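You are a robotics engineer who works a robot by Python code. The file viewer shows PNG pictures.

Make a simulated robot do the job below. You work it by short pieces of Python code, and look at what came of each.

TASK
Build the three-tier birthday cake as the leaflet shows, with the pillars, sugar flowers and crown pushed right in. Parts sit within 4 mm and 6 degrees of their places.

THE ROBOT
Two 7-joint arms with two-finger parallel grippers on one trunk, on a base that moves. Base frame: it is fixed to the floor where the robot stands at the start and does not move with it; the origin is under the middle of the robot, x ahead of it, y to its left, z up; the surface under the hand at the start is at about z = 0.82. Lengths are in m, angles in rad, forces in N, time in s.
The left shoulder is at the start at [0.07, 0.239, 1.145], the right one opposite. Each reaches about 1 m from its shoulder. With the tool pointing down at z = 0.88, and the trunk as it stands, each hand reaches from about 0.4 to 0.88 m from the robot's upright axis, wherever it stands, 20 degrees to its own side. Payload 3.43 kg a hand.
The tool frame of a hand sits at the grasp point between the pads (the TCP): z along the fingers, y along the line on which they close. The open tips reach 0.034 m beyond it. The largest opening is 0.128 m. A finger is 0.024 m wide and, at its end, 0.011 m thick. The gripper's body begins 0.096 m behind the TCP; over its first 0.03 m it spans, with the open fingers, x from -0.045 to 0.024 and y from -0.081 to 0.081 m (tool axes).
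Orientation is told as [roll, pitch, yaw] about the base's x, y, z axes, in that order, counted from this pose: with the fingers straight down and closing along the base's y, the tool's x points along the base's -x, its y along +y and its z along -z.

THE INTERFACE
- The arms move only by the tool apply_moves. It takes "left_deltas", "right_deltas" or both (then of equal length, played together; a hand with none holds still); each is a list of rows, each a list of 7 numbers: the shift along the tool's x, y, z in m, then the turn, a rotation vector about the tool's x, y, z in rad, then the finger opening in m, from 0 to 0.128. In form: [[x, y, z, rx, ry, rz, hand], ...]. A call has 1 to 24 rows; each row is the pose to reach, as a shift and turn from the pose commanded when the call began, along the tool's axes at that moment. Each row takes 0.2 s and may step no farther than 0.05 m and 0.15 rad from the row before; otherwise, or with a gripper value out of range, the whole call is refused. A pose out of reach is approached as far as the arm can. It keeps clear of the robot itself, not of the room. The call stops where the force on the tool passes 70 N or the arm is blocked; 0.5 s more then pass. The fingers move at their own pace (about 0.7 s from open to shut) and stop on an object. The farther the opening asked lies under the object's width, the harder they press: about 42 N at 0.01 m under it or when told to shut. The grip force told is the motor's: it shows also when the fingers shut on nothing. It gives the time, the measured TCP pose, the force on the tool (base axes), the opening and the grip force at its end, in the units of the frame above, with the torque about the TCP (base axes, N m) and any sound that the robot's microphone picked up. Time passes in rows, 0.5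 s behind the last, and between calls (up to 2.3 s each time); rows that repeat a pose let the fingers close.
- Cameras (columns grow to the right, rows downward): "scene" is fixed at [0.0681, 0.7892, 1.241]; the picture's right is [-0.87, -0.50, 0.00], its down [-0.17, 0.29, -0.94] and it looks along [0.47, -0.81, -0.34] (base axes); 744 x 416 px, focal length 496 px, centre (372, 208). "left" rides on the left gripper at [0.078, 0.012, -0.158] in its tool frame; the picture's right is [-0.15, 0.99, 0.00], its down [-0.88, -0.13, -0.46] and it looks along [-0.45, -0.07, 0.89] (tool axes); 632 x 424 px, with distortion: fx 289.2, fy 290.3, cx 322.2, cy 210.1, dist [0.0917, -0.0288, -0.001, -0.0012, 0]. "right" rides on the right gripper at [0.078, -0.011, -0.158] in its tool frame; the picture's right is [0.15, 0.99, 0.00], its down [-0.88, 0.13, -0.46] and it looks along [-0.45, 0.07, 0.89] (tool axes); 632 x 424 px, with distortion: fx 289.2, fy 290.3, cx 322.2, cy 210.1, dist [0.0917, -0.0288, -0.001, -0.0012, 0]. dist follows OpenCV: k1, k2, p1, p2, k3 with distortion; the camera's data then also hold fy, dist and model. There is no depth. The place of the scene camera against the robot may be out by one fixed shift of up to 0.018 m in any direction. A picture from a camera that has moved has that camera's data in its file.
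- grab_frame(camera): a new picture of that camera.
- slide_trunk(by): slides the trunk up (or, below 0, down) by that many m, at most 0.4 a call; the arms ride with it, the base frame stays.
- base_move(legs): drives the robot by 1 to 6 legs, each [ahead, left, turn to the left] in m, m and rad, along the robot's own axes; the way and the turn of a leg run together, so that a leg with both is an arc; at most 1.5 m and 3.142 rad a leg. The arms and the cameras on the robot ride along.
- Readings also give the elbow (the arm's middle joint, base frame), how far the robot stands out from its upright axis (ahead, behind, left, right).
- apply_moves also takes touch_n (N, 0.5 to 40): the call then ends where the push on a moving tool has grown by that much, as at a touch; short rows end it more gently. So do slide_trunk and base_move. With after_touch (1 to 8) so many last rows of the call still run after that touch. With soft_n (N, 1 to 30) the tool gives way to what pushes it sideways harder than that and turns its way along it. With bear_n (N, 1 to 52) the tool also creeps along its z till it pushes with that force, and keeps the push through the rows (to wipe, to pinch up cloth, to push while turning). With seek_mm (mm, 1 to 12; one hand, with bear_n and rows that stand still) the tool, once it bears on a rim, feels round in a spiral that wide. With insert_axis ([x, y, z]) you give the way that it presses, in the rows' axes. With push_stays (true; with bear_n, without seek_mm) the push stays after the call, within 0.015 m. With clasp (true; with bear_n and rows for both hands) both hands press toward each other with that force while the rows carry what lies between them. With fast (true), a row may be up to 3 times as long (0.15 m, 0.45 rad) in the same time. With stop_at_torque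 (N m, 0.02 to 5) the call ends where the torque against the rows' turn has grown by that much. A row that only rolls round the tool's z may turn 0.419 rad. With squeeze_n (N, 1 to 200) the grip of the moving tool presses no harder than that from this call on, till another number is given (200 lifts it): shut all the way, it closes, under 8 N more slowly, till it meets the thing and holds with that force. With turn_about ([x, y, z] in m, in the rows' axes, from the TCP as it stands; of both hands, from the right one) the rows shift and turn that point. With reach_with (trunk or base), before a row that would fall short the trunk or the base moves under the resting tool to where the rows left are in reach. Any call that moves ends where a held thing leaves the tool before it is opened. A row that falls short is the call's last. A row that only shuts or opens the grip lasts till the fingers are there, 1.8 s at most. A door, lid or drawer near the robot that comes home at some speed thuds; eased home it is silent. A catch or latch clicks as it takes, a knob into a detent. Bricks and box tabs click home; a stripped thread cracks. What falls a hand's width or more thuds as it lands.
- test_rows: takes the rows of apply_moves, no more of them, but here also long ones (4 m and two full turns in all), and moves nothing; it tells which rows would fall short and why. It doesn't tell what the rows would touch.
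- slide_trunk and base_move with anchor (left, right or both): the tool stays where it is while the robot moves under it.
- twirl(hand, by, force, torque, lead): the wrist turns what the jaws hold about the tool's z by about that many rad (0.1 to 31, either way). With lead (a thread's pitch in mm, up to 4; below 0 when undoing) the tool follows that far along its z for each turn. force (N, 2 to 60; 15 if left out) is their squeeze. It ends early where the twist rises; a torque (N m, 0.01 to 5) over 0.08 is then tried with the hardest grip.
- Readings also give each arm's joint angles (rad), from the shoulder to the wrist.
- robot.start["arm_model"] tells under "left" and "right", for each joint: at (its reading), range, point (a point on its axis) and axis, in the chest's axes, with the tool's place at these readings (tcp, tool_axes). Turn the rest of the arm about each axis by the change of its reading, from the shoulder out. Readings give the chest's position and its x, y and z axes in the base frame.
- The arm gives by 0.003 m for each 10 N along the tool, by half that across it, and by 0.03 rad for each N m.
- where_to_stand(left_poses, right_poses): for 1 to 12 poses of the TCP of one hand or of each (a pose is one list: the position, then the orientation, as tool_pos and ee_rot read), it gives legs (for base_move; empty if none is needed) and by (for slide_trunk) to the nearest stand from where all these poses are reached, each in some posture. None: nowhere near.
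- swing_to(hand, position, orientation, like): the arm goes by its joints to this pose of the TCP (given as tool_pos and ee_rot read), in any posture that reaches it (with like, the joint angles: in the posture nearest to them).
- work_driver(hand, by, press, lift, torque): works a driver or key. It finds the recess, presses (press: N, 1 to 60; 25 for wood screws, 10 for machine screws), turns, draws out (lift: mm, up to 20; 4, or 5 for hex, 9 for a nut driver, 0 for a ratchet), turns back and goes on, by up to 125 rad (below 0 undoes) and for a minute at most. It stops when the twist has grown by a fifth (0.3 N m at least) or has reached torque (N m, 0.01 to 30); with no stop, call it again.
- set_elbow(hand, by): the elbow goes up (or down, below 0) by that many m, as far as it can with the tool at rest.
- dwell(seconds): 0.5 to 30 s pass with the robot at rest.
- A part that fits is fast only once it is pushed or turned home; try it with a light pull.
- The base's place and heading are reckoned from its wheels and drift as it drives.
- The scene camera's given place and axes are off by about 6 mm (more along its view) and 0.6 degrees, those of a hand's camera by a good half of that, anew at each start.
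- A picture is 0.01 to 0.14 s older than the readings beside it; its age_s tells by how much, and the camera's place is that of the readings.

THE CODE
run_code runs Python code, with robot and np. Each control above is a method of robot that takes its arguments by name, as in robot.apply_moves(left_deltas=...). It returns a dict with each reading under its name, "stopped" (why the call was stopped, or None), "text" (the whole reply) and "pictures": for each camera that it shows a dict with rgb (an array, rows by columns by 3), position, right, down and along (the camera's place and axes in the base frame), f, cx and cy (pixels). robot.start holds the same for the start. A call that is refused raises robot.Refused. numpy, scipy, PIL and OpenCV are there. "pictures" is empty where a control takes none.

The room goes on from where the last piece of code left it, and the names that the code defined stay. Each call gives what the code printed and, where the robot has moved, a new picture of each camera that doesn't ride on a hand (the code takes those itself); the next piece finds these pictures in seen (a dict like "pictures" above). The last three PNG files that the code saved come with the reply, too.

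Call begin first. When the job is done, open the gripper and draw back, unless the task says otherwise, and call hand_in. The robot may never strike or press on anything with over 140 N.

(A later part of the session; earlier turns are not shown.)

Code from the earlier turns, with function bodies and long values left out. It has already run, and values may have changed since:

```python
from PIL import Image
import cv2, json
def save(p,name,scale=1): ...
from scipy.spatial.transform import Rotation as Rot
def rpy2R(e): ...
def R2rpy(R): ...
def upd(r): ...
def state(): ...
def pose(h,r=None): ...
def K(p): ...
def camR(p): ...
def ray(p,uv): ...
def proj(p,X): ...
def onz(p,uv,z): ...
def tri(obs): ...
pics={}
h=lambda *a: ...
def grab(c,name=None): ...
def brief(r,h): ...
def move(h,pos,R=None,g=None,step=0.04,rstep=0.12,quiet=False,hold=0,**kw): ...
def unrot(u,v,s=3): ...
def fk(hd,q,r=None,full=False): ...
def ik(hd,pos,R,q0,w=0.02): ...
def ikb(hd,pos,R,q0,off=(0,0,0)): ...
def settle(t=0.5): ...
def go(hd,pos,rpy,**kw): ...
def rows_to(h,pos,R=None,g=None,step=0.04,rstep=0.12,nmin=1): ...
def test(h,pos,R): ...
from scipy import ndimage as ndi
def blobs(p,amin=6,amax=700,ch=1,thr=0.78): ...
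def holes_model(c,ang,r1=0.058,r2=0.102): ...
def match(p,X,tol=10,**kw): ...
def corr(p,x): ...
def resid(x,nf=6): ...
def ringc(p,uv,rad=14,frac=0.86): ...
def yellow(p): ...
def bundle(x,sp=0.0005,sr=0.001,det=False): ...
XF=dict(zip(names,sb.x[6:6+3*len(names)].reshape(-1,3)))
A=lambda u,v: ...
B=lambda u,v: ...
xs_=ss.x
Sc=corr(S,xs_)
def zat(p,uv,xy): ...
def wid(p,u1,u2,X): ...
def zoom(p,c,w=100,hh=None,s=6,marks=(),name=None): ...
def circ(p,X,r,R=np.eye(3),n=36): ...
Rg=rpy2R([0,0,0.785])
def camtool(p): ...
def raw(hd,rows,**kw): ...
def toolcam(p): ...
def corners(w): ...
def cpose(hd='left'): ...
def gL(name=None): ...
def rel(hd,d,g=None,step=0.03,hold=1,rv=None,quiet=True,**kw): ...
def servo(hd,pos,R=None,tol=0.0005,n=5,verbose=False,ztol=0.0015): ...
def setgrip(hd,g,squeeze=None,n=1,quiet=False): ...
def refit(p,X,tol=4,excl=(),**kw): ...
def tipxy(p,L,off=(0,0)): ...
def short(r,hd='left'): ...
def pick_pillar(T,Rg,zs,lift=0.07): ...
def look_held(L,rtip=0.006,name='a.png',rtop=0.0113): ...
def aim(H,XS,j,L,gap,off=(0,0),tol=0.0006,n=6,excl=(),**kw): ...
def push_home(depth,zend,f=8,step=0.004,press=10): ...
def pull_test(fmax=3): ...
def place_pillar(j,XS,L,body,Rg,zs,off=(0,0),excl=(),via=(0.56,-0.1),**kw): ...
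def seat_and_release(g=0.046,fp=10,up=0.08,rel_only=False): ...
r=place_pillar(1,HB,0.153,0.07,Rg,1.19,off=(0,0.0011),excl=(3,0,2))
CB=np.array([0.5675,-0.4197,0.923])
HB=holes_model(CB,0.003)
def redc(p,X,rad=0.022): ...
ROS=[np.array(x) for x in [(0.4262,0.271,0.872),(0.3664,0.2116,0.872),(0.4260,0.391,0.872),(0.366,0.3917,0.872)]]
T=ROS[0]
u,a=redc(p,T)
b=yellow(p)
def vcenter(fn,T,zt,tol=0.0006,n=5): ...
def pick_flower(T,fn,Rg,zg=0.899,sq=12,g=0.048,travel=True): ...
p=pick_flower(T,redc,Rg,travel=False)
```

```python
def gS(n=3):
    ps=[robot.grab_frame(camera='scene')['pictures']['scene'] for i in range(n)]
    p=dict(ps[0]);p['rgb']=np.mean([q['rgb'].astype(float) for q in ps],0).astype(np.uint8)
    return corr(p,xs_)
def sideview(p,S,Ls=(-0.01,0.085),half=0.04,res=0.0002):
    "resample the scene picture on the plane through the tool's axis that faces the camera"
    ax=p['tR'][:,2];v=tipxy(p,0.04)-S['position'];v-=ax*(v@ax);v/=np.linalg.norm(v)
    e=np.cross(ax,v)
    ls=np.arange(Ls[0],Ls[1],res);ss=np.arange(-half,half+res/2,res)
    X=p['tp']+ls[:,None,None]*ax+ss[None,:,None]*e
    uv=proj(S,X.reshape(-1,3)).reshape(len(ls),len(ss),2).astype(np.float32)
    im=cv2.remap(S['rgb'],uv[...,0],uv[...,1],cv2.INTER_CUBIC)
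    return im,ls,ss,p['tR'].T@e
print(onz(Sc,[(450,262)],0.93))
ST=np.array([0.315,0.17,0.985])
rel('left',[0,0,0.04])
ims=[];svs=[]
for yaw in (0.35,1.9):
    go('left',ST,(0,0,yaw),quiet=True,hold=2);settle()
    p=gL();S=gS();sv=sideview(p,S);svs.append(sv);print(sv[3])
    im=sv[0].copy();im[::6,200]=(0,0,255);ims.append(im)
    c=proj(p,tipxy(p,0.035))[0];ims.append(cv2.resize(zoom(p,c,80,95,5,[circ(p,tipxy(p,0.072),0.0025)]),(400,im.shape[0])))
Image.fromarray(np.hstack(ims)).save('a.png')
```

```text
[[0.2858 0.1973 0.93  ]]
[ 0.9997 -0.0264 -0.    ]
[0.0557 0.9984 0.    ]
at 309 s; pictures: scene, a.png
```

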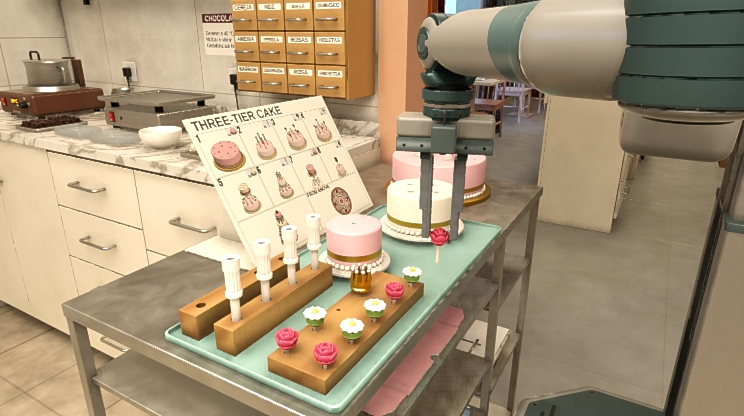

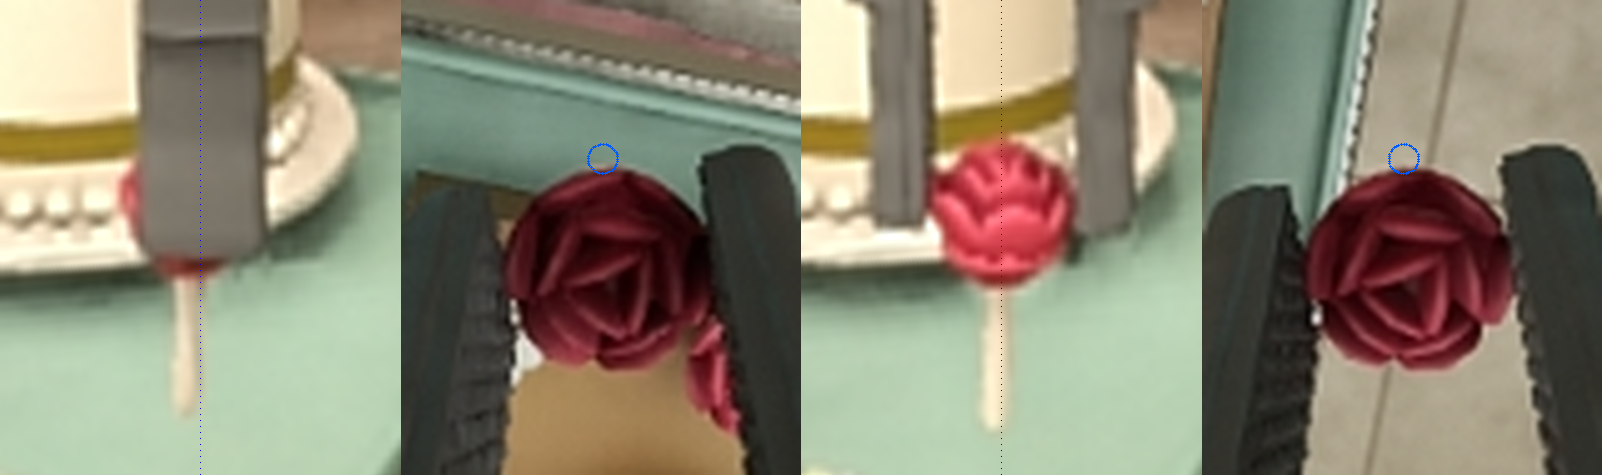

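```python
def stemfit(sv,verbose=True):
    im,ls,ss,e=sv;f=im.astype(float)
    # finger centre
    rows=(ls>0.003)&(ls<0.013);g=f[rows].mean(0).mean(1)
    dark=np.clip((175-g)/40,0,1)*(np.abs(ss)<0.034)
    on=np.nonzero(dark>0.5)[0];fc=(ss[on[0]]+ss[on[-1]])/2
    cr=f[...,0]-f[...,1];win=np.abs(ss)<0.012
    bg=np.median(cr[ls>0.05][:,np.abs(ss)<0.02]);w=np.clip(cr-bg-12,0,None)*win
    w=w*(f[...,1]>170)
    tot=w.sum(1);sel=np.nonzero(ls>0.052)[0];ref=np.median(tot[(ls>0.054)&(ls<0.062)])
    iend=sel[np.argmax(tot[sel]<0.35*ref)];Lt=ls[iend]
    use=(ls>Lt-0.023)&(ls<Lt-0.003)&(tot>0.4*ref)
    cen=(w@ss)[use]/tot[use];k,b=np.polyfit(ls[use]-Lt,cen,1)
    if verbose: print('  fc %.4f width %.4f L %.4f tip %.4f slope %.3f'%(fc,ss[on[-1]]-ss[on[0]],Lt,b-fc,k))
    return e,b-fc,k,Lt
def stem_from(svs):
    f=[stemfit(s) for s in svs];E=np.array([x[0][:2] for x in f])
    off=np.linalg.solve(E,[x[1] for x in f]);sl=np.linalg.solve(E,[x[2] for x in f])
    return off,sl,np.mean([x[3] for x in f])
off,sl,L=stem_from(svs);print(off,sl,L)
def upright(yaw,sl):
    d=np.r_[sl,1];d/=np.linalg.norm(d);z=np.array([0,0,1.])
    ax=np.cross(d,z);Rr=Rot.from_rotvec(ax/max(np.linalg.norm(ax),1e-9)*np.arcsin(np.linalg.norm(ax))).as_matrix()
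    return rpy2R([0,0,yaw])@Rr
Ru=upright(0.785,sl);print(Ru@np.r_[sl,1])
j=4;H=HB[j]
go('left',[0.36,0.10,1.10],Ru,quiet=True)
go('left',[0.52,-0.2,1.11],Ru,quiet=True)
t0=H-Ru@np.r_[off,L]
go('left',[t0[0],t0[1],1.11],Ru,quiet=True)
go('left',t0+[0,0,0.025],Ru,quiet=True,hold=2)
p,d=aim(H,HB,j,L,0.02,off,excl=(0,1,2,3),n=2,tol=0.001)
c=proj(p,H)[0];zoom(p,c+[0,20],160,130,7,[circ(p,H+d,0.0035),circ(p,tipxy(p,L,off),0.0025)],'a.png');
```

```text
fc 0.0109 width 0.0462 L 0.0726 tip -0.0137 slope -0.025
  fc 0.0040 width 0.0600 L 0.0752 tip -0.0053 slope -0.035
[-0.0139 -0.0045] [-0.0263 -0.0332] 0.07390000000000022
[ 0.      0.     -1.0009]
  aim err [1.1875 1.7851 5.584 ] shift [-1.9419 -0.6431  0.    ] 3
  aim err [0.1774 0.0324 0.8438] shift [ 0.3342 -0.2938  0.    ] 3
at 319 s; pictures: scene, a.png
```

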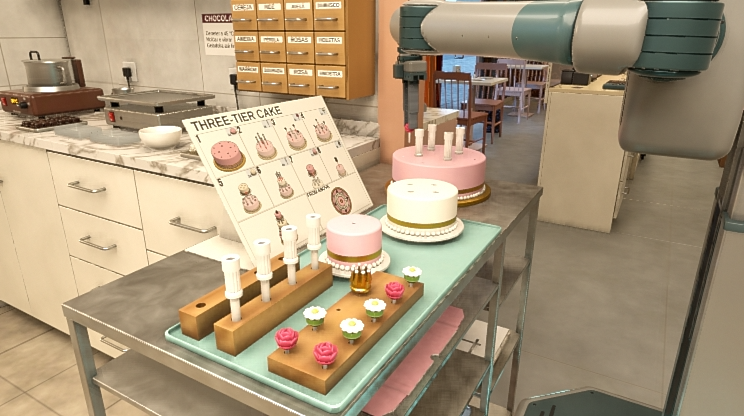

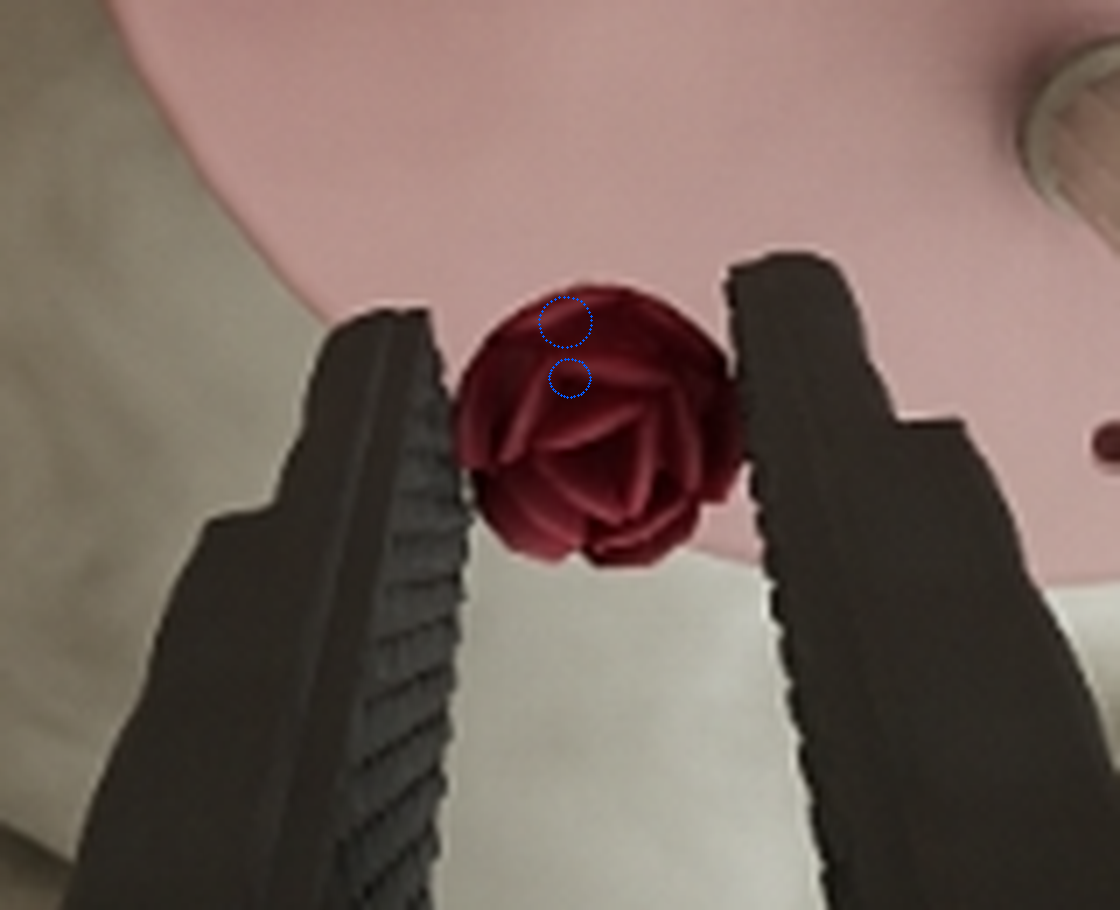

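```python
def stemfit(sv,verbose=True,w0=0.028):
    im,ls,ss,e=sv;f=im.astype(float)
    rows=(ls>0.002)&(ls<0.011);g=f[rows].mean(0).mean(1)
    gr=np.gradient(ndi.gaussian_filter1d(g,2))
    hw=abs(e[0])*0.012+abs(e[1])*(w0/2+0.011)
    def edge(s0,sg):
        m=np.abs(ss-s0)<0.0035;v=np.clip(sg*gr*m,0,None);v=np.clip(v-0.5*v.max(),0,None);return (v@ss)/v.sum()
    a,b_=edge(-hw,-1),edge(hw,1);fc=(a+b_)/2
    cr=f[...,0]-f[...,1];win=np.abs(ss)<0.012
    bg=np.median(cr[ls>0.05][:,np.abs(ss)<0.02]);w=np.clip(cr-bg-12,0,None)*win
    w=w*(f[...,1]>170)
    tot=w.sum(1);sel=np.nonzero(ls>0.052)[0];ref=np.median(tot[(ls>0.052)&(ls<0.060)])
    iend=sel[np.argmax(tot[sel]<0.35*ref)];Lt=ls[iend]
    use=(ls>Lt-0.024)&(ls<Lt-0.003)&(tot>0.4*ref)
    cen=(w@ss)[use]/tot[use];k,b=np.polyfit(ls[use]-Lt,cen,1)
    if verbose: print('  fc %.4f width %.4f (%.4f) L %.4f tip %.4f slope %.3f'%(fc,b_-a,2*hw,Lt,b-fc,k))
    return e,b-fc,k,Lt
off,sl,L=stem_from(svs);print(off,sl,L)
def aim(H,XS,j,L,gap,off=(0,0),tol=0.0006,n=6,excl=(),**kw):
    for i in range(n+1):
        p=gL();d,sd,k=refit(p,XS,excl=tuple(excl),**kw)
        e=H+d+[0,0,gap]-tipxy(p,L,off)
        print('  aim err',-e*1000,'shift',d*1000,k)
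        if (np.linalg.norm(e[:2])<tol and abs(e[2])<0.002) or i==n: break
        r=rel('left',e*(1 if np.linalg.norm(e)>0.002 else 0.7),hold=2)
    return p,d
p,d=aim(H,HB,j,L,0.02,off,excl=(0,1,2,3),n=2,tol=0.001)
c=proj(p,H)[0];zoom(p,c+[0,0],300,260,4,[circ(p,H+d,0.0035),circ(p,tipxy(p,L,off),0.0025)]+list(proj(p,HB[4:]+d)),'a.png');
```

```text
fc 0.0004 width 0.0260 (0.0253) L 0.0726 tip -0.0032 slope -0.017
  fc 0.0002 width 0.0533 (0.0513) L 0.0752 tip -0.0015 slope -0.034
[-0.0032 -0.0014] [-0.0182 -0.0331] 0.07390000000000022
  aim err [-9.6267 -5.2395  1.1788] shift [ 0.3436 -0.2895  0.    ] 3
  aim err [0.3644 0.002  0.1478] shift [-0.1047 -0.7186  0.    ] 4
at 320 s; pictures: scene, a.png
```

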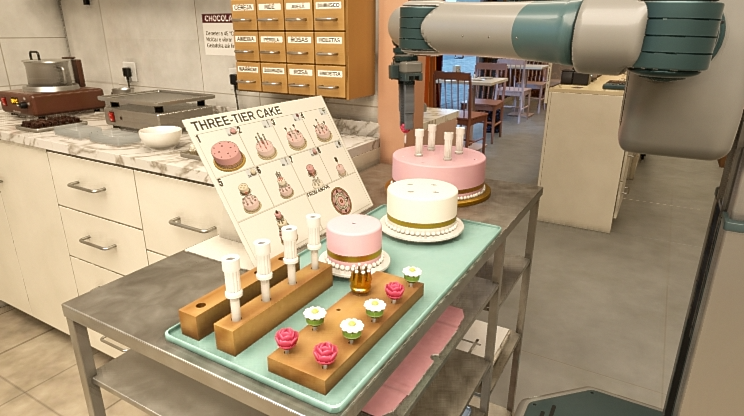

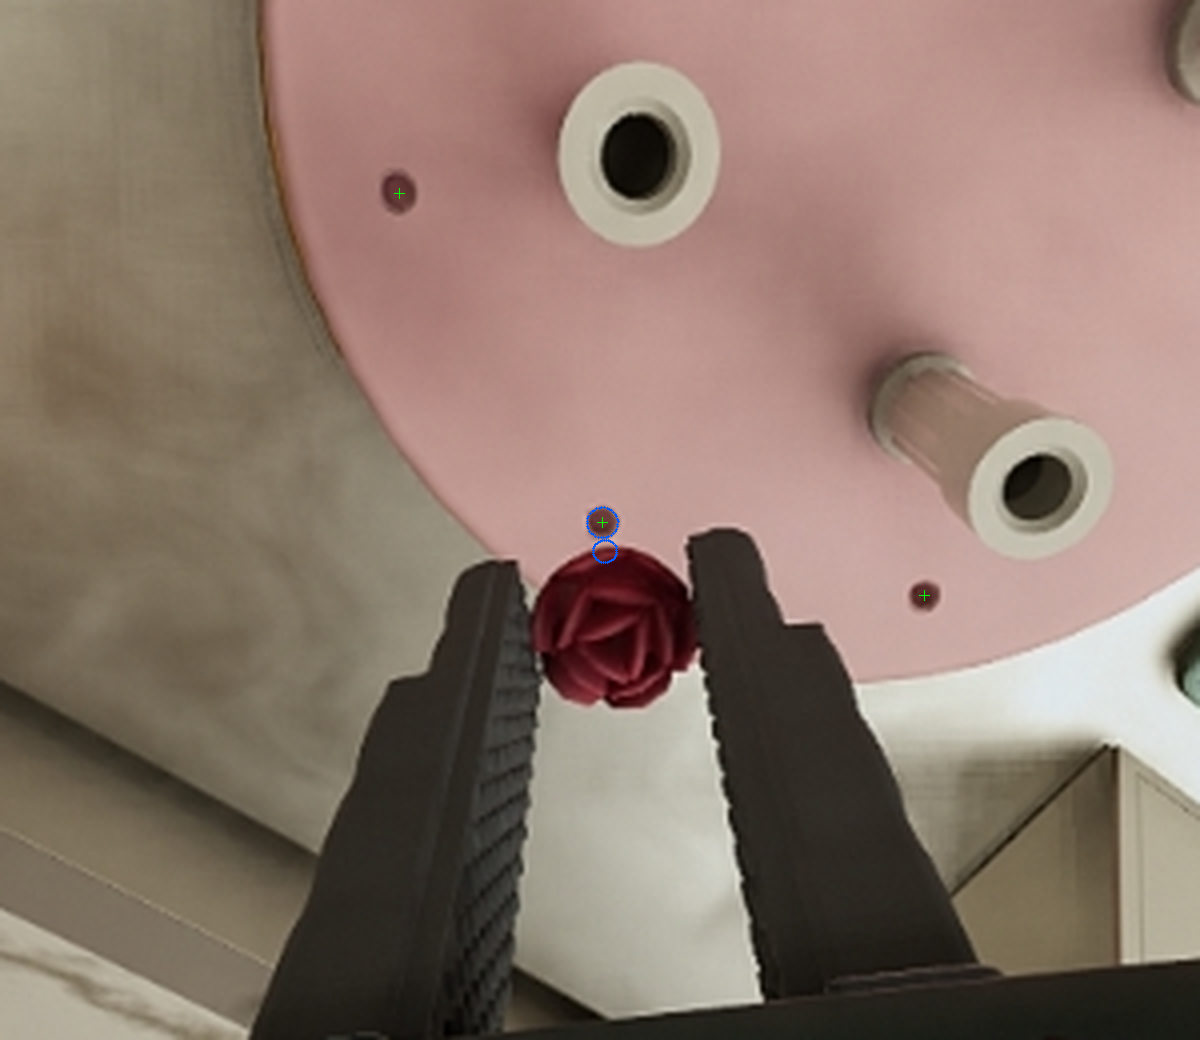

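```python
p,d=aim(H,HB,j,L,0.006,off,excl=(0,1,2,3),n=5,tol=0.0005)
c=proj(p,H)[0];z0=zoom(p,c+[0,10],70,70,10,[circ(p,H+d,0.0035),circ(p,tipxy(p,L,off),0.0025)])
r=rel('left',[0,0,-0.018],step=0.002,touch_n=2.5);short(r)
p=gL();d=refit(p,HB,excl=(0,1,2,3,j))[0];print('tip-hole',(tipxy(p,L,off)-H-d)*1000)
z1=zoom(p,c+[0,10],70,70,10,[circ(p,H+d,0.0035),circ(p,tipxy(p,L,off),0.0025)])
Image.fromarray(np.hstack([z0,z1])).save('a.png')
```

```text
aim err [ 0.376   0.0115 14.1478] shift [-0.1163 -0.7281  0.    ] 4
  aim err [ 0.365  -0.2857  1.9125] shift [-1.7003 -1.2445  0.    ] 3
  z 0.9938 F [1.4, 0.2, -0.9] T [0.01, -0.08, -0.03] w 0.0284 stopped in row 7 (left hand): the force on the tool changed by as much as was asked; the commanded pose now lies on the row's line, as far along as the tool got []
tip-hole [-0.8684 -1.538  -1.6061]
at 323 s; pictures: scene, a.png
```

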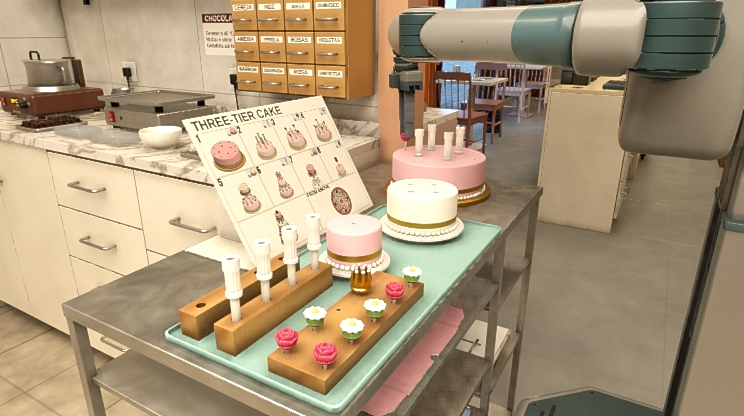

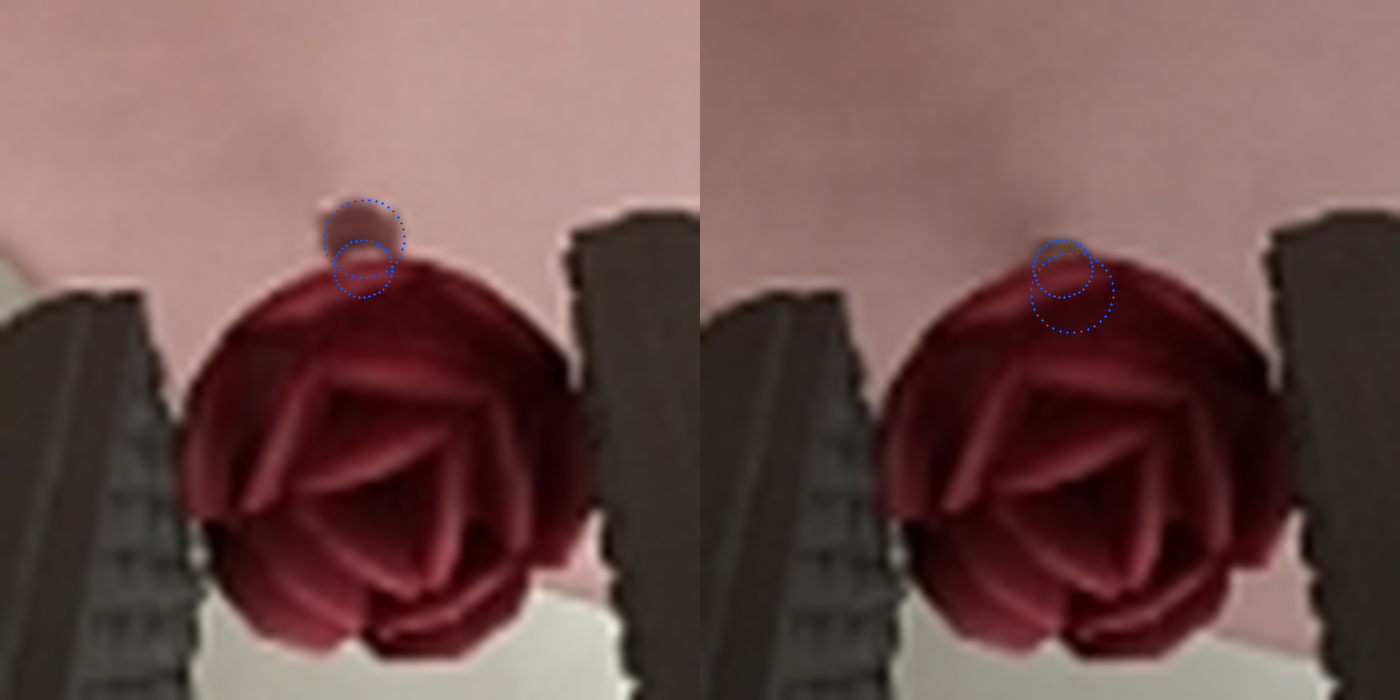

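```python
def tiperr(H,XS,j,L,off,excl=(0,1,2,3)):
    p=gL();d,sd,k=refit(p,XS,excl=tuple(excl)+(j,));return tipxy(p,L,off)-H-d,k
e,k=tiperr(H,HB,j,L,off)
r=rel('left',[-e[0]*0.8,-e[1]*0.8,0.0],hold=2);short(r);print(tiperr(H,HB,j,L,off))
r=rel('left',[0,0,-0.010],step=0.001,touch_n=4);short(r);print(tiperr(H,HB,j,L,off))
```

```text
z 0.9959 F [-0.4, -0.6, 0.2] T [-0.11, 0.01, -0.01] w 0.0284 None []
(array([-0.0001,  0.0006, -0.0019]), 3)
  z 0.9850 F [-0.6, -1.5, 0.6] T [-0.05, 0.04, 0.02] w 0.0284 None []
(array([ 0.0006,  0.0007, -0.0124]), 3)
at 326 s; pictures: scene
```

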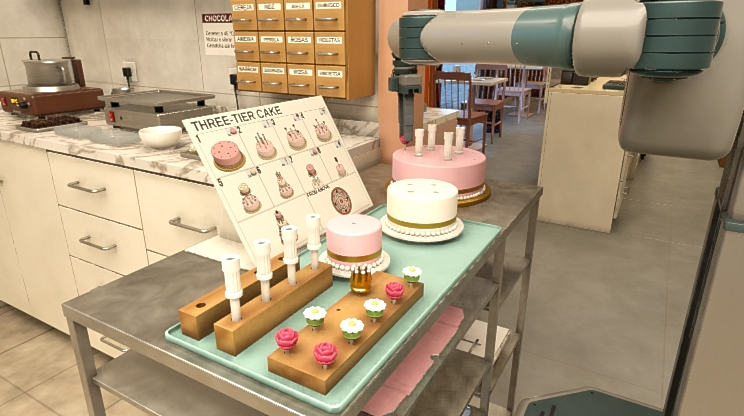

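```python
r=rel('left',[0,0,-0.026],step=0.002,touch_n=7);short(r);print(tiperr(H,HB,j,L,off))
p=gL();c=proj(p,tipxy(p,0.035))[0];zoom(p,c,100,100,8,name='a.png');
```

```text
z 0.9678 F [0.0, -1.7, 2.4] T [-0.12, -0.06, 0.02] w 0.0284 stopped in row 12 (left hand): the force on the tool changed by as much as was asked; the commanded pose now lies on the row's line, as far along as the tool got ['heard: snap']
(array([ 0.0005, -0.0002, -0.0299]), 3)
at 329 s; pictures: scene, a.png
```

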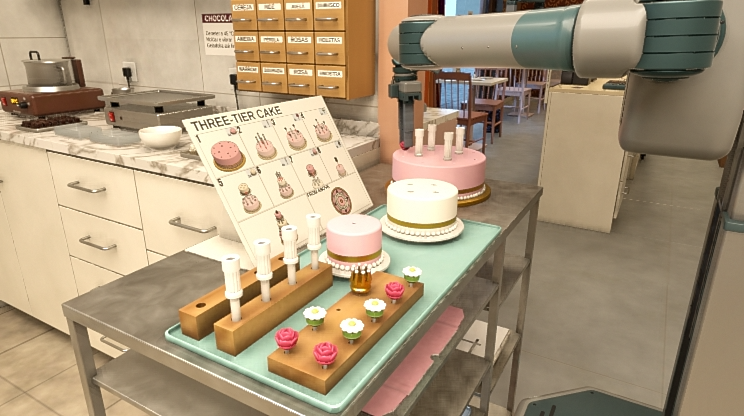

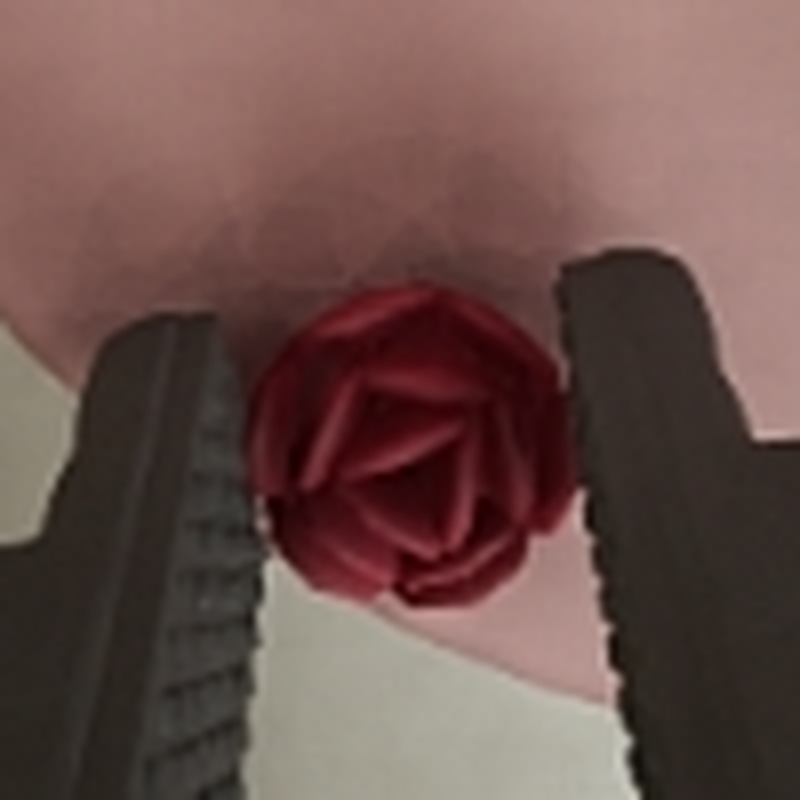

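```python
seat_and_release(g=0.046,fp=5,up=0.11)
def measure_stem(w0=0.028):
    p0=pose('left')[0]
    if p0[2]<0.98: rel('left',[0,0,0.985-p0[2]])
    ims=[];svs=[]
    for yaw in (0.35,1.9):
        go('left',ST,(0,0,yaw),quiet=True,hold=2);settle()
        p=gL();S=gS();sv=sideview(p,S);svs.append(sv)
        im=sv[0].copy();im[::6,200]=(0,0,255);ims.append(im)
    f=[stemfit(s,w0=w0) for s in svs];E=np.array([x[0][:2] for x in f])
    off=np.linalg.solve(E,[x[1] for x in f]);sl=np.linalg.solve(E,[x[2] for x in f]);L=np.mean([x[3] for x in f])
    c=proj(p,tipxy(p,0.035))[0];ims.append(cv2.resize(zoom(p,c,80,95,5,[circ(p,tipxy(p,L,off),0.0025)]),(400,im.shape[0])))
    Image.fromarray(np.hstack(ims)).save('b.png')
    print(' off',off,'slope',sl,'L',L)
    return off,sl,L
for T in ROS: T[2]=0.868
p=pick_flower(ROS[1],redc,Rg,zg=0.894)
off,sl,L=measure_stem()
```

```text
press z 0.9684 [0.1, -3.9, 5.1] None
  z 0.9678 F [0.0, -3.9, 5.1] T [-0.12, -0.04, -0.07] w 0.0284 None []
  z 0.9678 F [-0.4, -0.5, -0.4] T [0.0, -0.04, 0.0] w 0.0466 None []
  z 1.0762 F [0.4, -0.1, -0.3] T [-0.01, 0.03, 0.0] w 0.0466 None []
  centre err (tool) [-2.2155 -2.0429  3.2497] 932
  centre err (tool) [0.5573 0.4911 0.5106] 979
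  centre err (tool) [ 2.0073 -0.1641 -0.9689] 1415
  centre err (tool) [-0.7806  0.3901  0.6561] 1383
  centre err (tool) [ 0.8433  0.0508 -1.5904] 1409
  centre err (tool) [ 0.2184  0.5305 -1.0001] 1385
  z 0.8935 F [0.4, 0.5, 1.4] T [-0.01, -0.04, -0.01] w 0.0282 None []
 gf 11.7
  z 0.9399 F [-0.1, -0.7, 0.7] T [0.01, -0.01, 0.0] w 0.0282 None []
  fc 0.0001 width 0.0262 (0.0255) L 0.0688 tip -0.0020 slope 0.009
  fc 0.0010 width 0.0523 (0.0512) L 0.0682 tip -0.0003 slope -0.016
 off [-0.002  -0.0002] slope [ 0.0088 -0.0166] L 0.0685000000000002
at 358 s; pictures: scene, a.png, b.png
```

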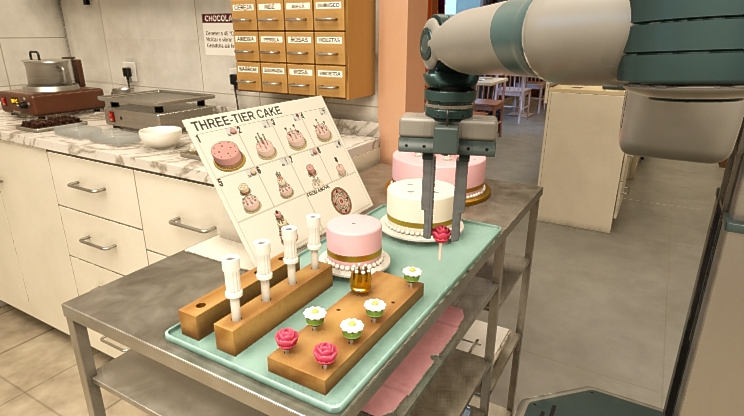

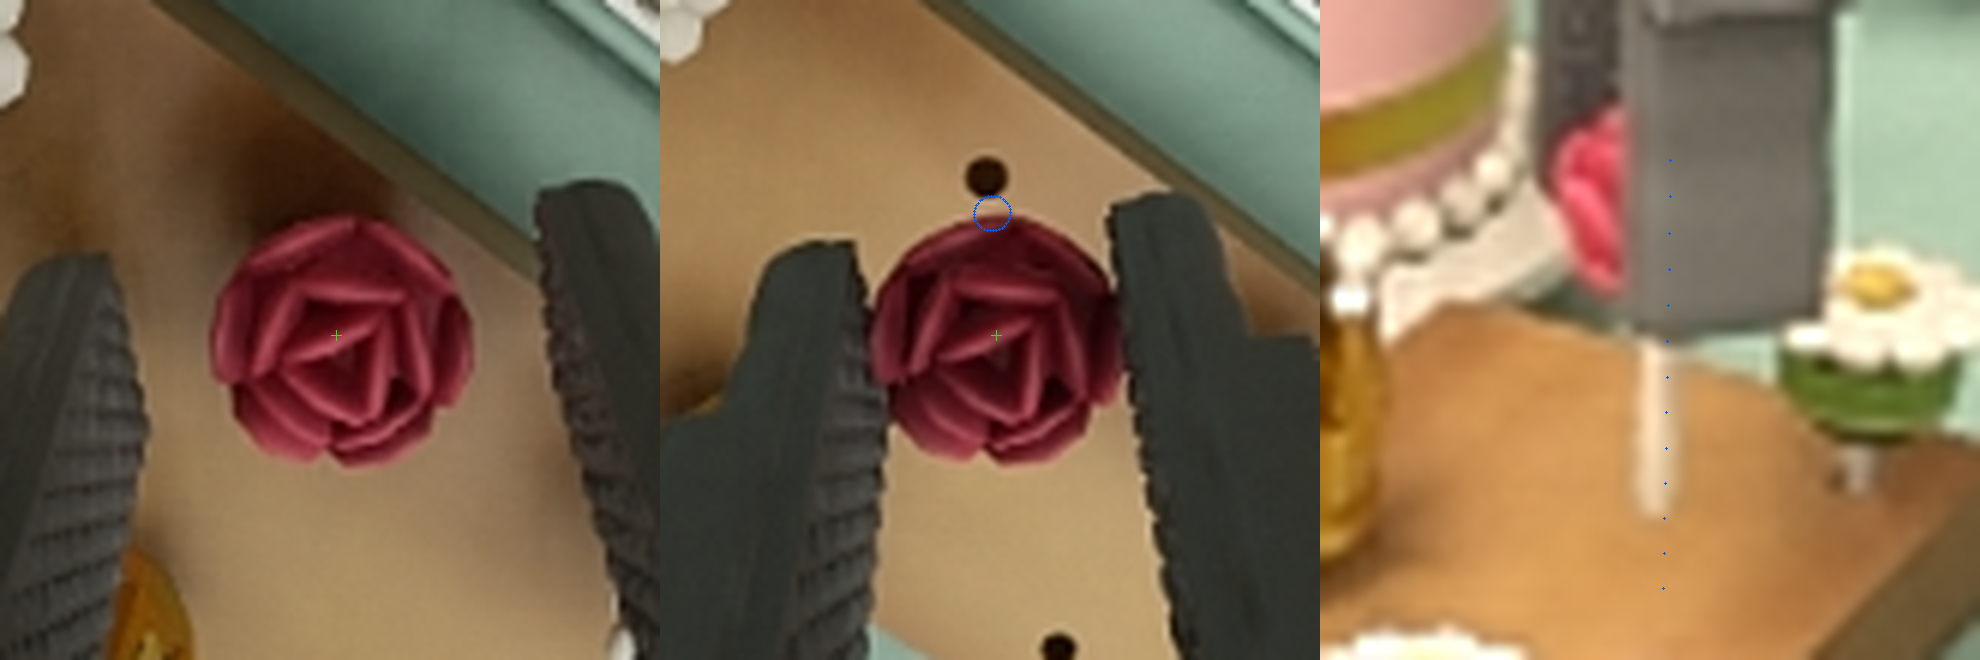

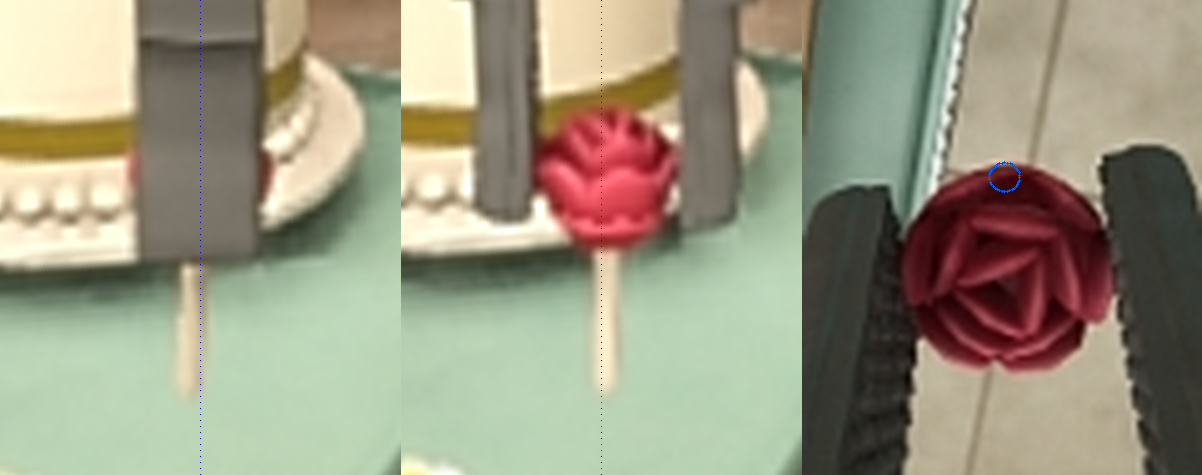

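```python
used={0,1,2,3,4}
def place_flower(j,off,sl,L,yaw=0.785,XS=None,excl=None,zs=1.11,depth=0.030,via=True,open_to=0.046,ref=None):
    XS=HB if XS is None else XS;excl=tuple(used) if excl is None else excl
    H=XS[j];Ru=upright(yaw,sl*0.7)
    if via:
        go('left',[0.36,0.10,1.10],upright(0.785,sl*0.7),quiet=True)
        go('left',[0.52,-0.2,zs],Ru,quiet=True)
    t0=H-Ru@np.r_[off,L]
    go('left',[t0[0],t0[1],zs],Ru,quiet=True)
    go('left',t0+[0,0,0.03],Ru,quiet=True,hold=2)
    aim(H,XS,j,L,0.018,off,excl=excl,n=1,tol=0.001)
    p,d=aim(H,XS,j,L,0.004,off,excl=excl+(j,),n=5,tol=0.0006)
    c=proj(p,H)[0];zoom(p,c+[0,10],300,240,4,[circ(p,H+d,0.0035),circ(p,tipxy(p,L,off),0.0025)]+list(proj(p,XS+d)),'a.png')
    for k in range(4):
        e,n=tiperr(H,XS,j,L,off,excl)
        r=rel('left',[0,0,-0.011-e[2]],step=0.0015,touch_n=3);short(r)
        e,n=tiperr(H,XS,j,L,off,excl);print('  tip',e*1000,n)
        if e[2]<-0.007: break
        if np.linalg.norm(e[:2])<0.0005: print('blocked though centred');return False
        rel('left',[-e[0]*0.8,-e[1]*0.8,0.0005],hold=2)
    else: return False
    r=rel('left',[0,0,-depth-0.007-e[2]],step=0.002,touch_n=7);short(r)
    e,n=tiperr(H,XS,j,L,off,excl);print('  tip',e*1000,n)
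    if r.get('heard') and 'snap' in r['heard']:
        seat_and_release(g=open_to,fp=4,up=0.11);return True
    return False
ok=place_flower(10,off,sl,L);print(ok)
if ok: used.add(10)
```

```text
aim err [ 1.2033  0.1705 14.6117] shift [-2.0453  0.7207  0.    ] 6
  aim err [ 0.3833  0.8548 -0.505 ] shift [-1.4451 -1.4859  0.    ] 5
  aim err [ 0.3918  0.7854 13.495 ] shift [-1.4536 -1.4166  0.    ] 4
  aim err [-0.1779 -0.0275 -0.7222] shift [-1.8161 -0.1669  0.    ] 3
  z 0.9805 F [-0.4, -0.3, -0.3] T [-0.01, -0.05, 0.04] w 0.0282 None []
  tip [ -0.2105  -1.1088 -10.2046] 3
  z 0.9636 F [1.0, 3.8, 0.5] T [-0.05, -0.09, -0.06] w 0.0282 stopped in row 12 (left hand): the force on the tool changed by as much as was asked; the commanded pose now lies on the row's line, as far along as the tool got ['heard: snap']
  tip [  1.5774  -0.0526 -28.5946] 1
  press z 0.9628 [2.6, 0.6, 4.2] None
  z 0.9635 F [1.8, 1.2, 4.3] T [-0.12, -0.09, -0.03] w 0.0282 None []
  z 0.9625 F [0.0, 0.1, 0.0] T [-0.01, 0.0, 0.04] w 0.0461 None []
  z 1.0704 F [-0.9, -0.5, -0.3] T [0.0, 0.0, 0.01] w 0.0461 None []
True
at 379 s; pictures: scene, a.png
```

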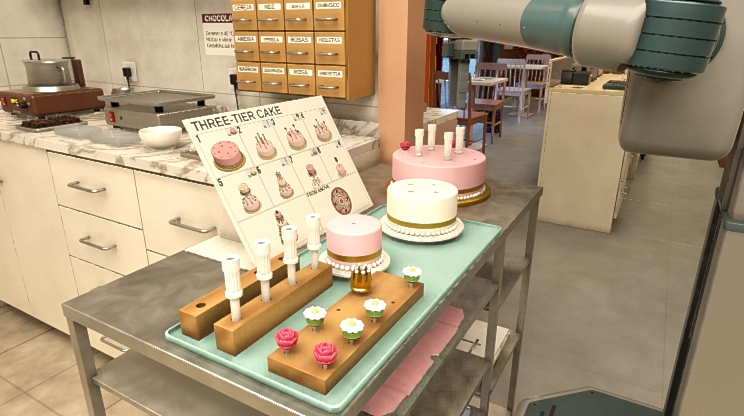

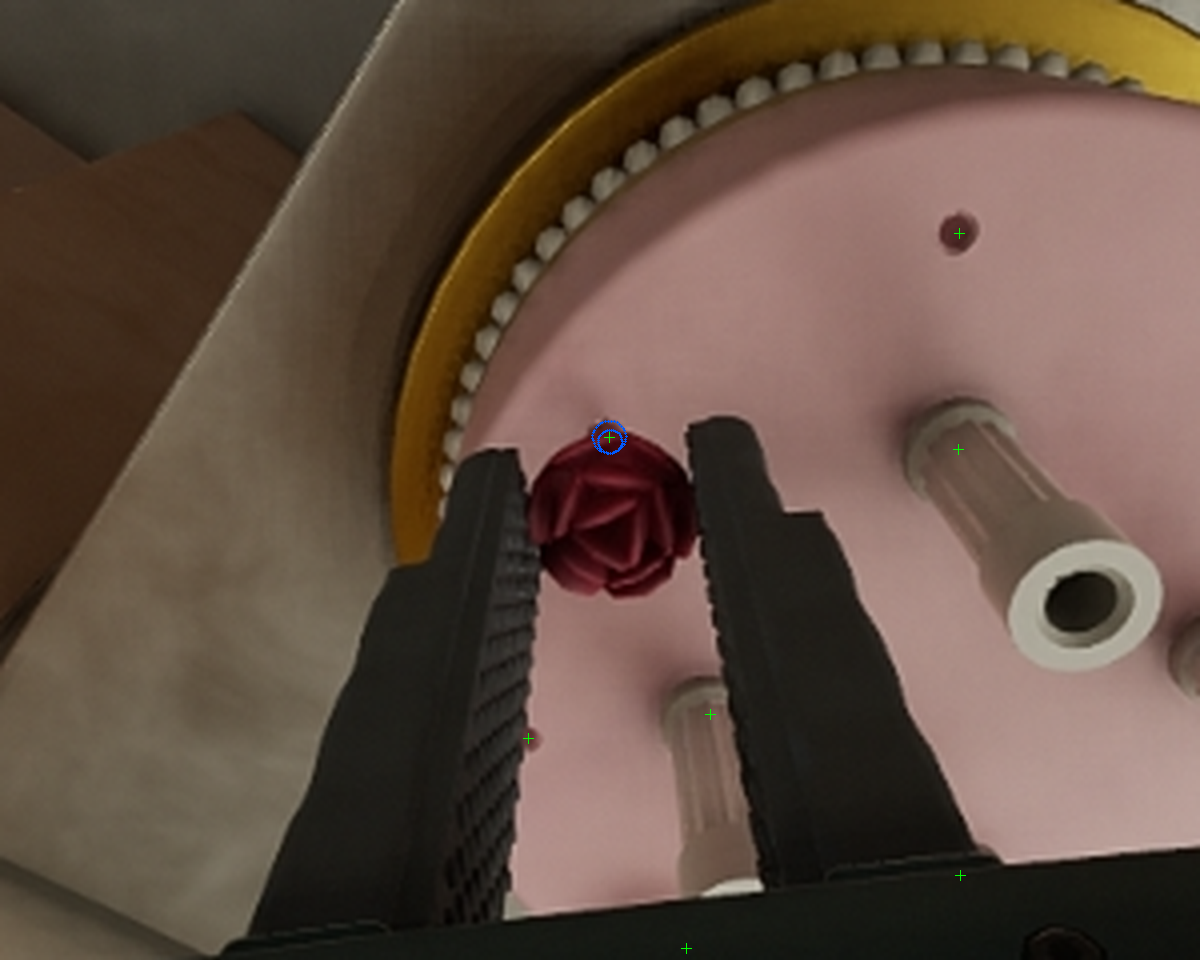

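```python
p=pick_flower(ROS[2],redc,Rg,zg=0.894)
off,sl,L=measure_stem()
assert np.linalg.norm(off)<0.005 and 0.063<L<0.076
ok=place_flower(8,off,sl,L);print(ok)
if ok: used.add(8)
```

```text
centre err (tool) [-1.6385 -3.0947  5.5417] 904
  centre err (tool) [ 0.2015  0.8329 -0.2514] 952
  centre err (tool) [-0.7983  0.2511  1.2873] 1334
  centre err (tool) [-0.4578  0.6717  1.0607] 1358
  centre err (tool) [ 0.5334 -0.196  -0.7981] 1363
  z 0.8935 F [0.1, 0.5, 0.3] T [0.0, 0.01, -0.03] w 0.0283 None []
 gf 12.1
  z 0.9386 F [-0.5, -0.4, 0.0] T [0.02, -0.03, 0.01] w 0.0283 None []
  fc 0.0002 width 0.0257 (0.0252) L 0.0676 tip -0.0007 slope 0.041
  fc 0.0019 width 0.0531 (0.0513) L 0.0676 tip -0.0004 slope -0.010
 off [-0.0007 -0.0004] slope [ 0.0404 -0.0124] L 0.0676000000000002
  aim err [ 0.2089  0.5337 12.0736] shift [-0.8734  0.0502  0.    ] 4
  aim err [0.9043 0.2395 0.4472] shift [-1.3281  0.6467  0.    ] 4
  aim err [ 0.8227  0.2202 14.4472] shift [-1.2464  0.666   0.    ] 3
  aim err [ 1.5297  0.7153 -1.5278] shift [-3.4828  0.8357  0.    ] 2
  aim err [ 0.117  -0.1624  0.6779] shift [-0.8875 -0.5691  0.    ] 2
  z 0.9789 F [0.2, -0.2, -0.8] T [0.02, 0.01, -0.03] w 0.0283 None []
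  tip [ -0.2999  -0.6022 -10.8632] 2
  z 0.9621 F [0.1, 2.5, -1.3] T [0.01, 0.01, -0.03] w 0.0283 stopped in row 11 (left hand): the force on the tool changed by as much as was asked; the commanded pose now lies on the row's line, as far along as the tool got ['heard: snap']
  tip [  0.1195   0.3043 -27.7653] 2
  press z 0.9627 [1.1, 3.2, 2.9] None
  press z 0.9625 [0.2, 3.8, 7.4] None
  z 0.9618 F [1.9, 3.5, 5.5] T [-0.02, -0.06, -0.12] w 0.0283 None []
  z 0.9618 F [-0.2, -0.1, -0.1] T [0.02, 0.03, -0.04] w 0.0465 None []
  z 1.0713 F [-0.4, -1.0, -0.5] T [-0.01, 0.0, 0.0] w 0.0465 None []
True
at 427 s; pictures: scene, b.png, a.png
```

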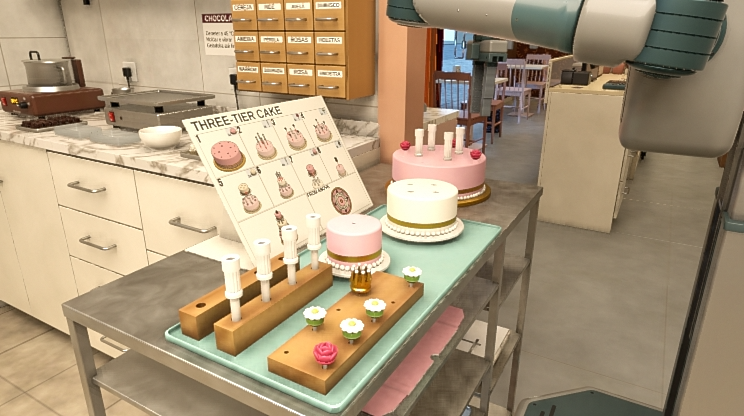

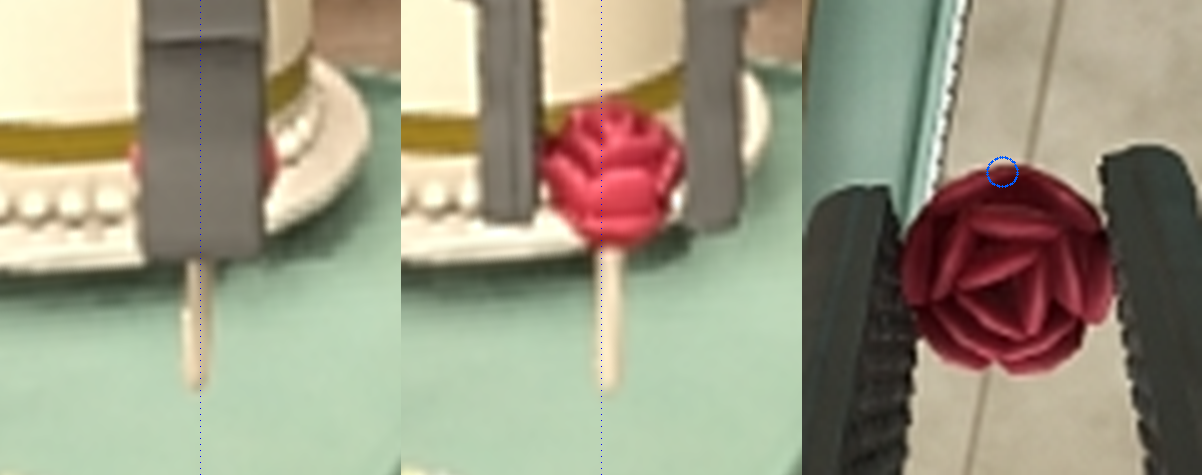

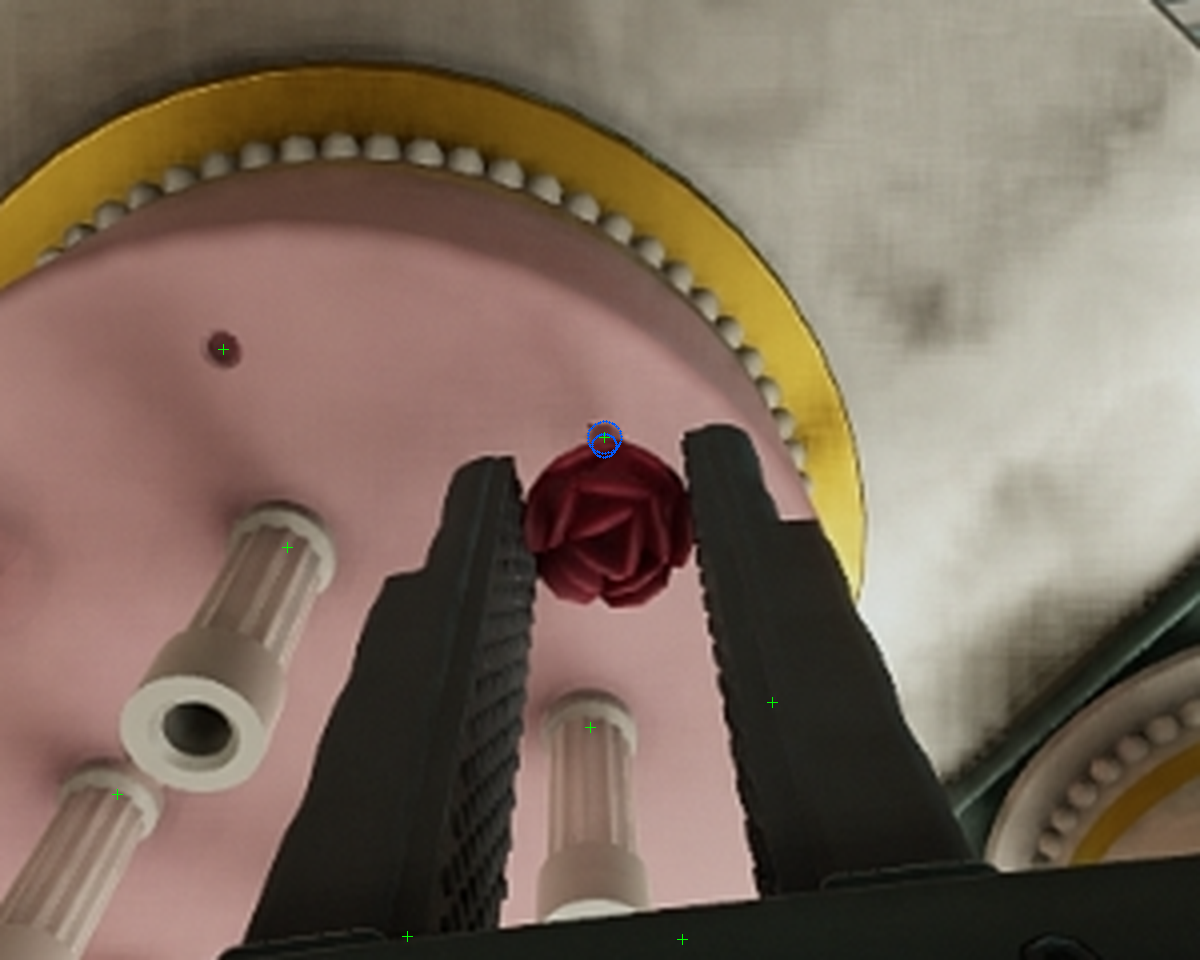

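```python
def sockets(p,X,tol=5):
    out=[]
    for j,x in enumerate(X):
        u=proj(p,x)[0];rr=np.linalg.norm(circ(p,x,0.0085)-u,axis=1)
        rad=int(rr.max()+3)
        if not(rad<u[0]<632-rad and rad<u[1]<424-rad): continue
        u0,v0=int(round(u[0])),int(round(u[1]));up=6
        pt=p['rgb'][v0-rad:v0+rad+1,u0-rad:u0+rad+1].astype(np.float32).mean(2)
        big=cv2.resize(pt,None,fx=up,fy=up,interpolation=cv2.INTER_CUBIC)
        hi=np.percentile(big,80);c=big.shape[0]//2
        lab,n=ndi.label(big<hi*0.62);l=lab[c,c]
        if l==0: continue
        m=ndi.binary_fill_holes(lab==l)
        if m[0].any() or m[-1].any() or m[:,0].any() or m[:,-1].any(): continue
        ys,xs=np.nonzero(m);a=len(xs)/up**2
        ae=cv2.contourArea(circ(p,x,0.0055).astype(np.float32))
        if not 0.65<a/ae<1.35: continue
        cu=np.array([(xs.mean()+.5)/up-.5+u0-rad,(ys.mean()+.5)/up-.5+v0-rad])
        if np.linalg.norm(cu-u)<tol: out.append((j,cu,a/ae))
    return out
tv=[]
for pp,e in [((0.555,-0.42,1.10),(0,0,0.0)),((0.565,-0.42,1.07),(0,0,-0.7)),((0.55,-0.40,1.09),(0,0,0.785))]:
    go('left',pp,e,g=0.128,quiet=True,hold=2);p=gL();tv.append(p)
    d,sd,n=refit(p,HB,excl=tuple(used));print('holes',d*1000,sd*1000,n)
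    SK=HB[:4]+[0,0,0.068]
    for j,u,a in sockets(p,SK): print('  ',j,(onz(p,u,SK[j,2])[0]-SK[j]-d)*1000,round(a,2))
save(p,'a.png',2)
```

```text
holes [-1.2217  0.3308  0.    ] [0.1224 0.1558 0.    ] 5
   0 [0.4614 0.1093 0.    ] 1.15
   1 [0.2147 0.2486 0.    ] 1.18
   2 [-0.0148 -0.2047  0.    ] 1.1
   3 [ 0.2143 -0.2907  0.    ] 1.06
holes [-0.9513  1.8875  0.    ] [0.2098 0.1846 0.    ] 4
   0 [0.5411 0.1063 0.    ] 1.14
   1 [-0.1318  0.1247  0.    ] 1.14
   2 [-0.2317 -0.7394  0.    ] 1.08
   3 [ 0.467 -0.897  0.   ] 1.07
holes [-1.436   0.2296  0.    ] [0.0867 0.0693 0.    ] 4
   0 [0.3868 0.4091 0.    ] 1.14
   1 [0.0271 0.1667 0.    ] 1.14
   2 [-0.0055 -0.1128  0.    ] 1.09
   3 [ 0.2954 -0.0525  0.    ] 1.11
at 434 s; pictures: scene, a.png
```

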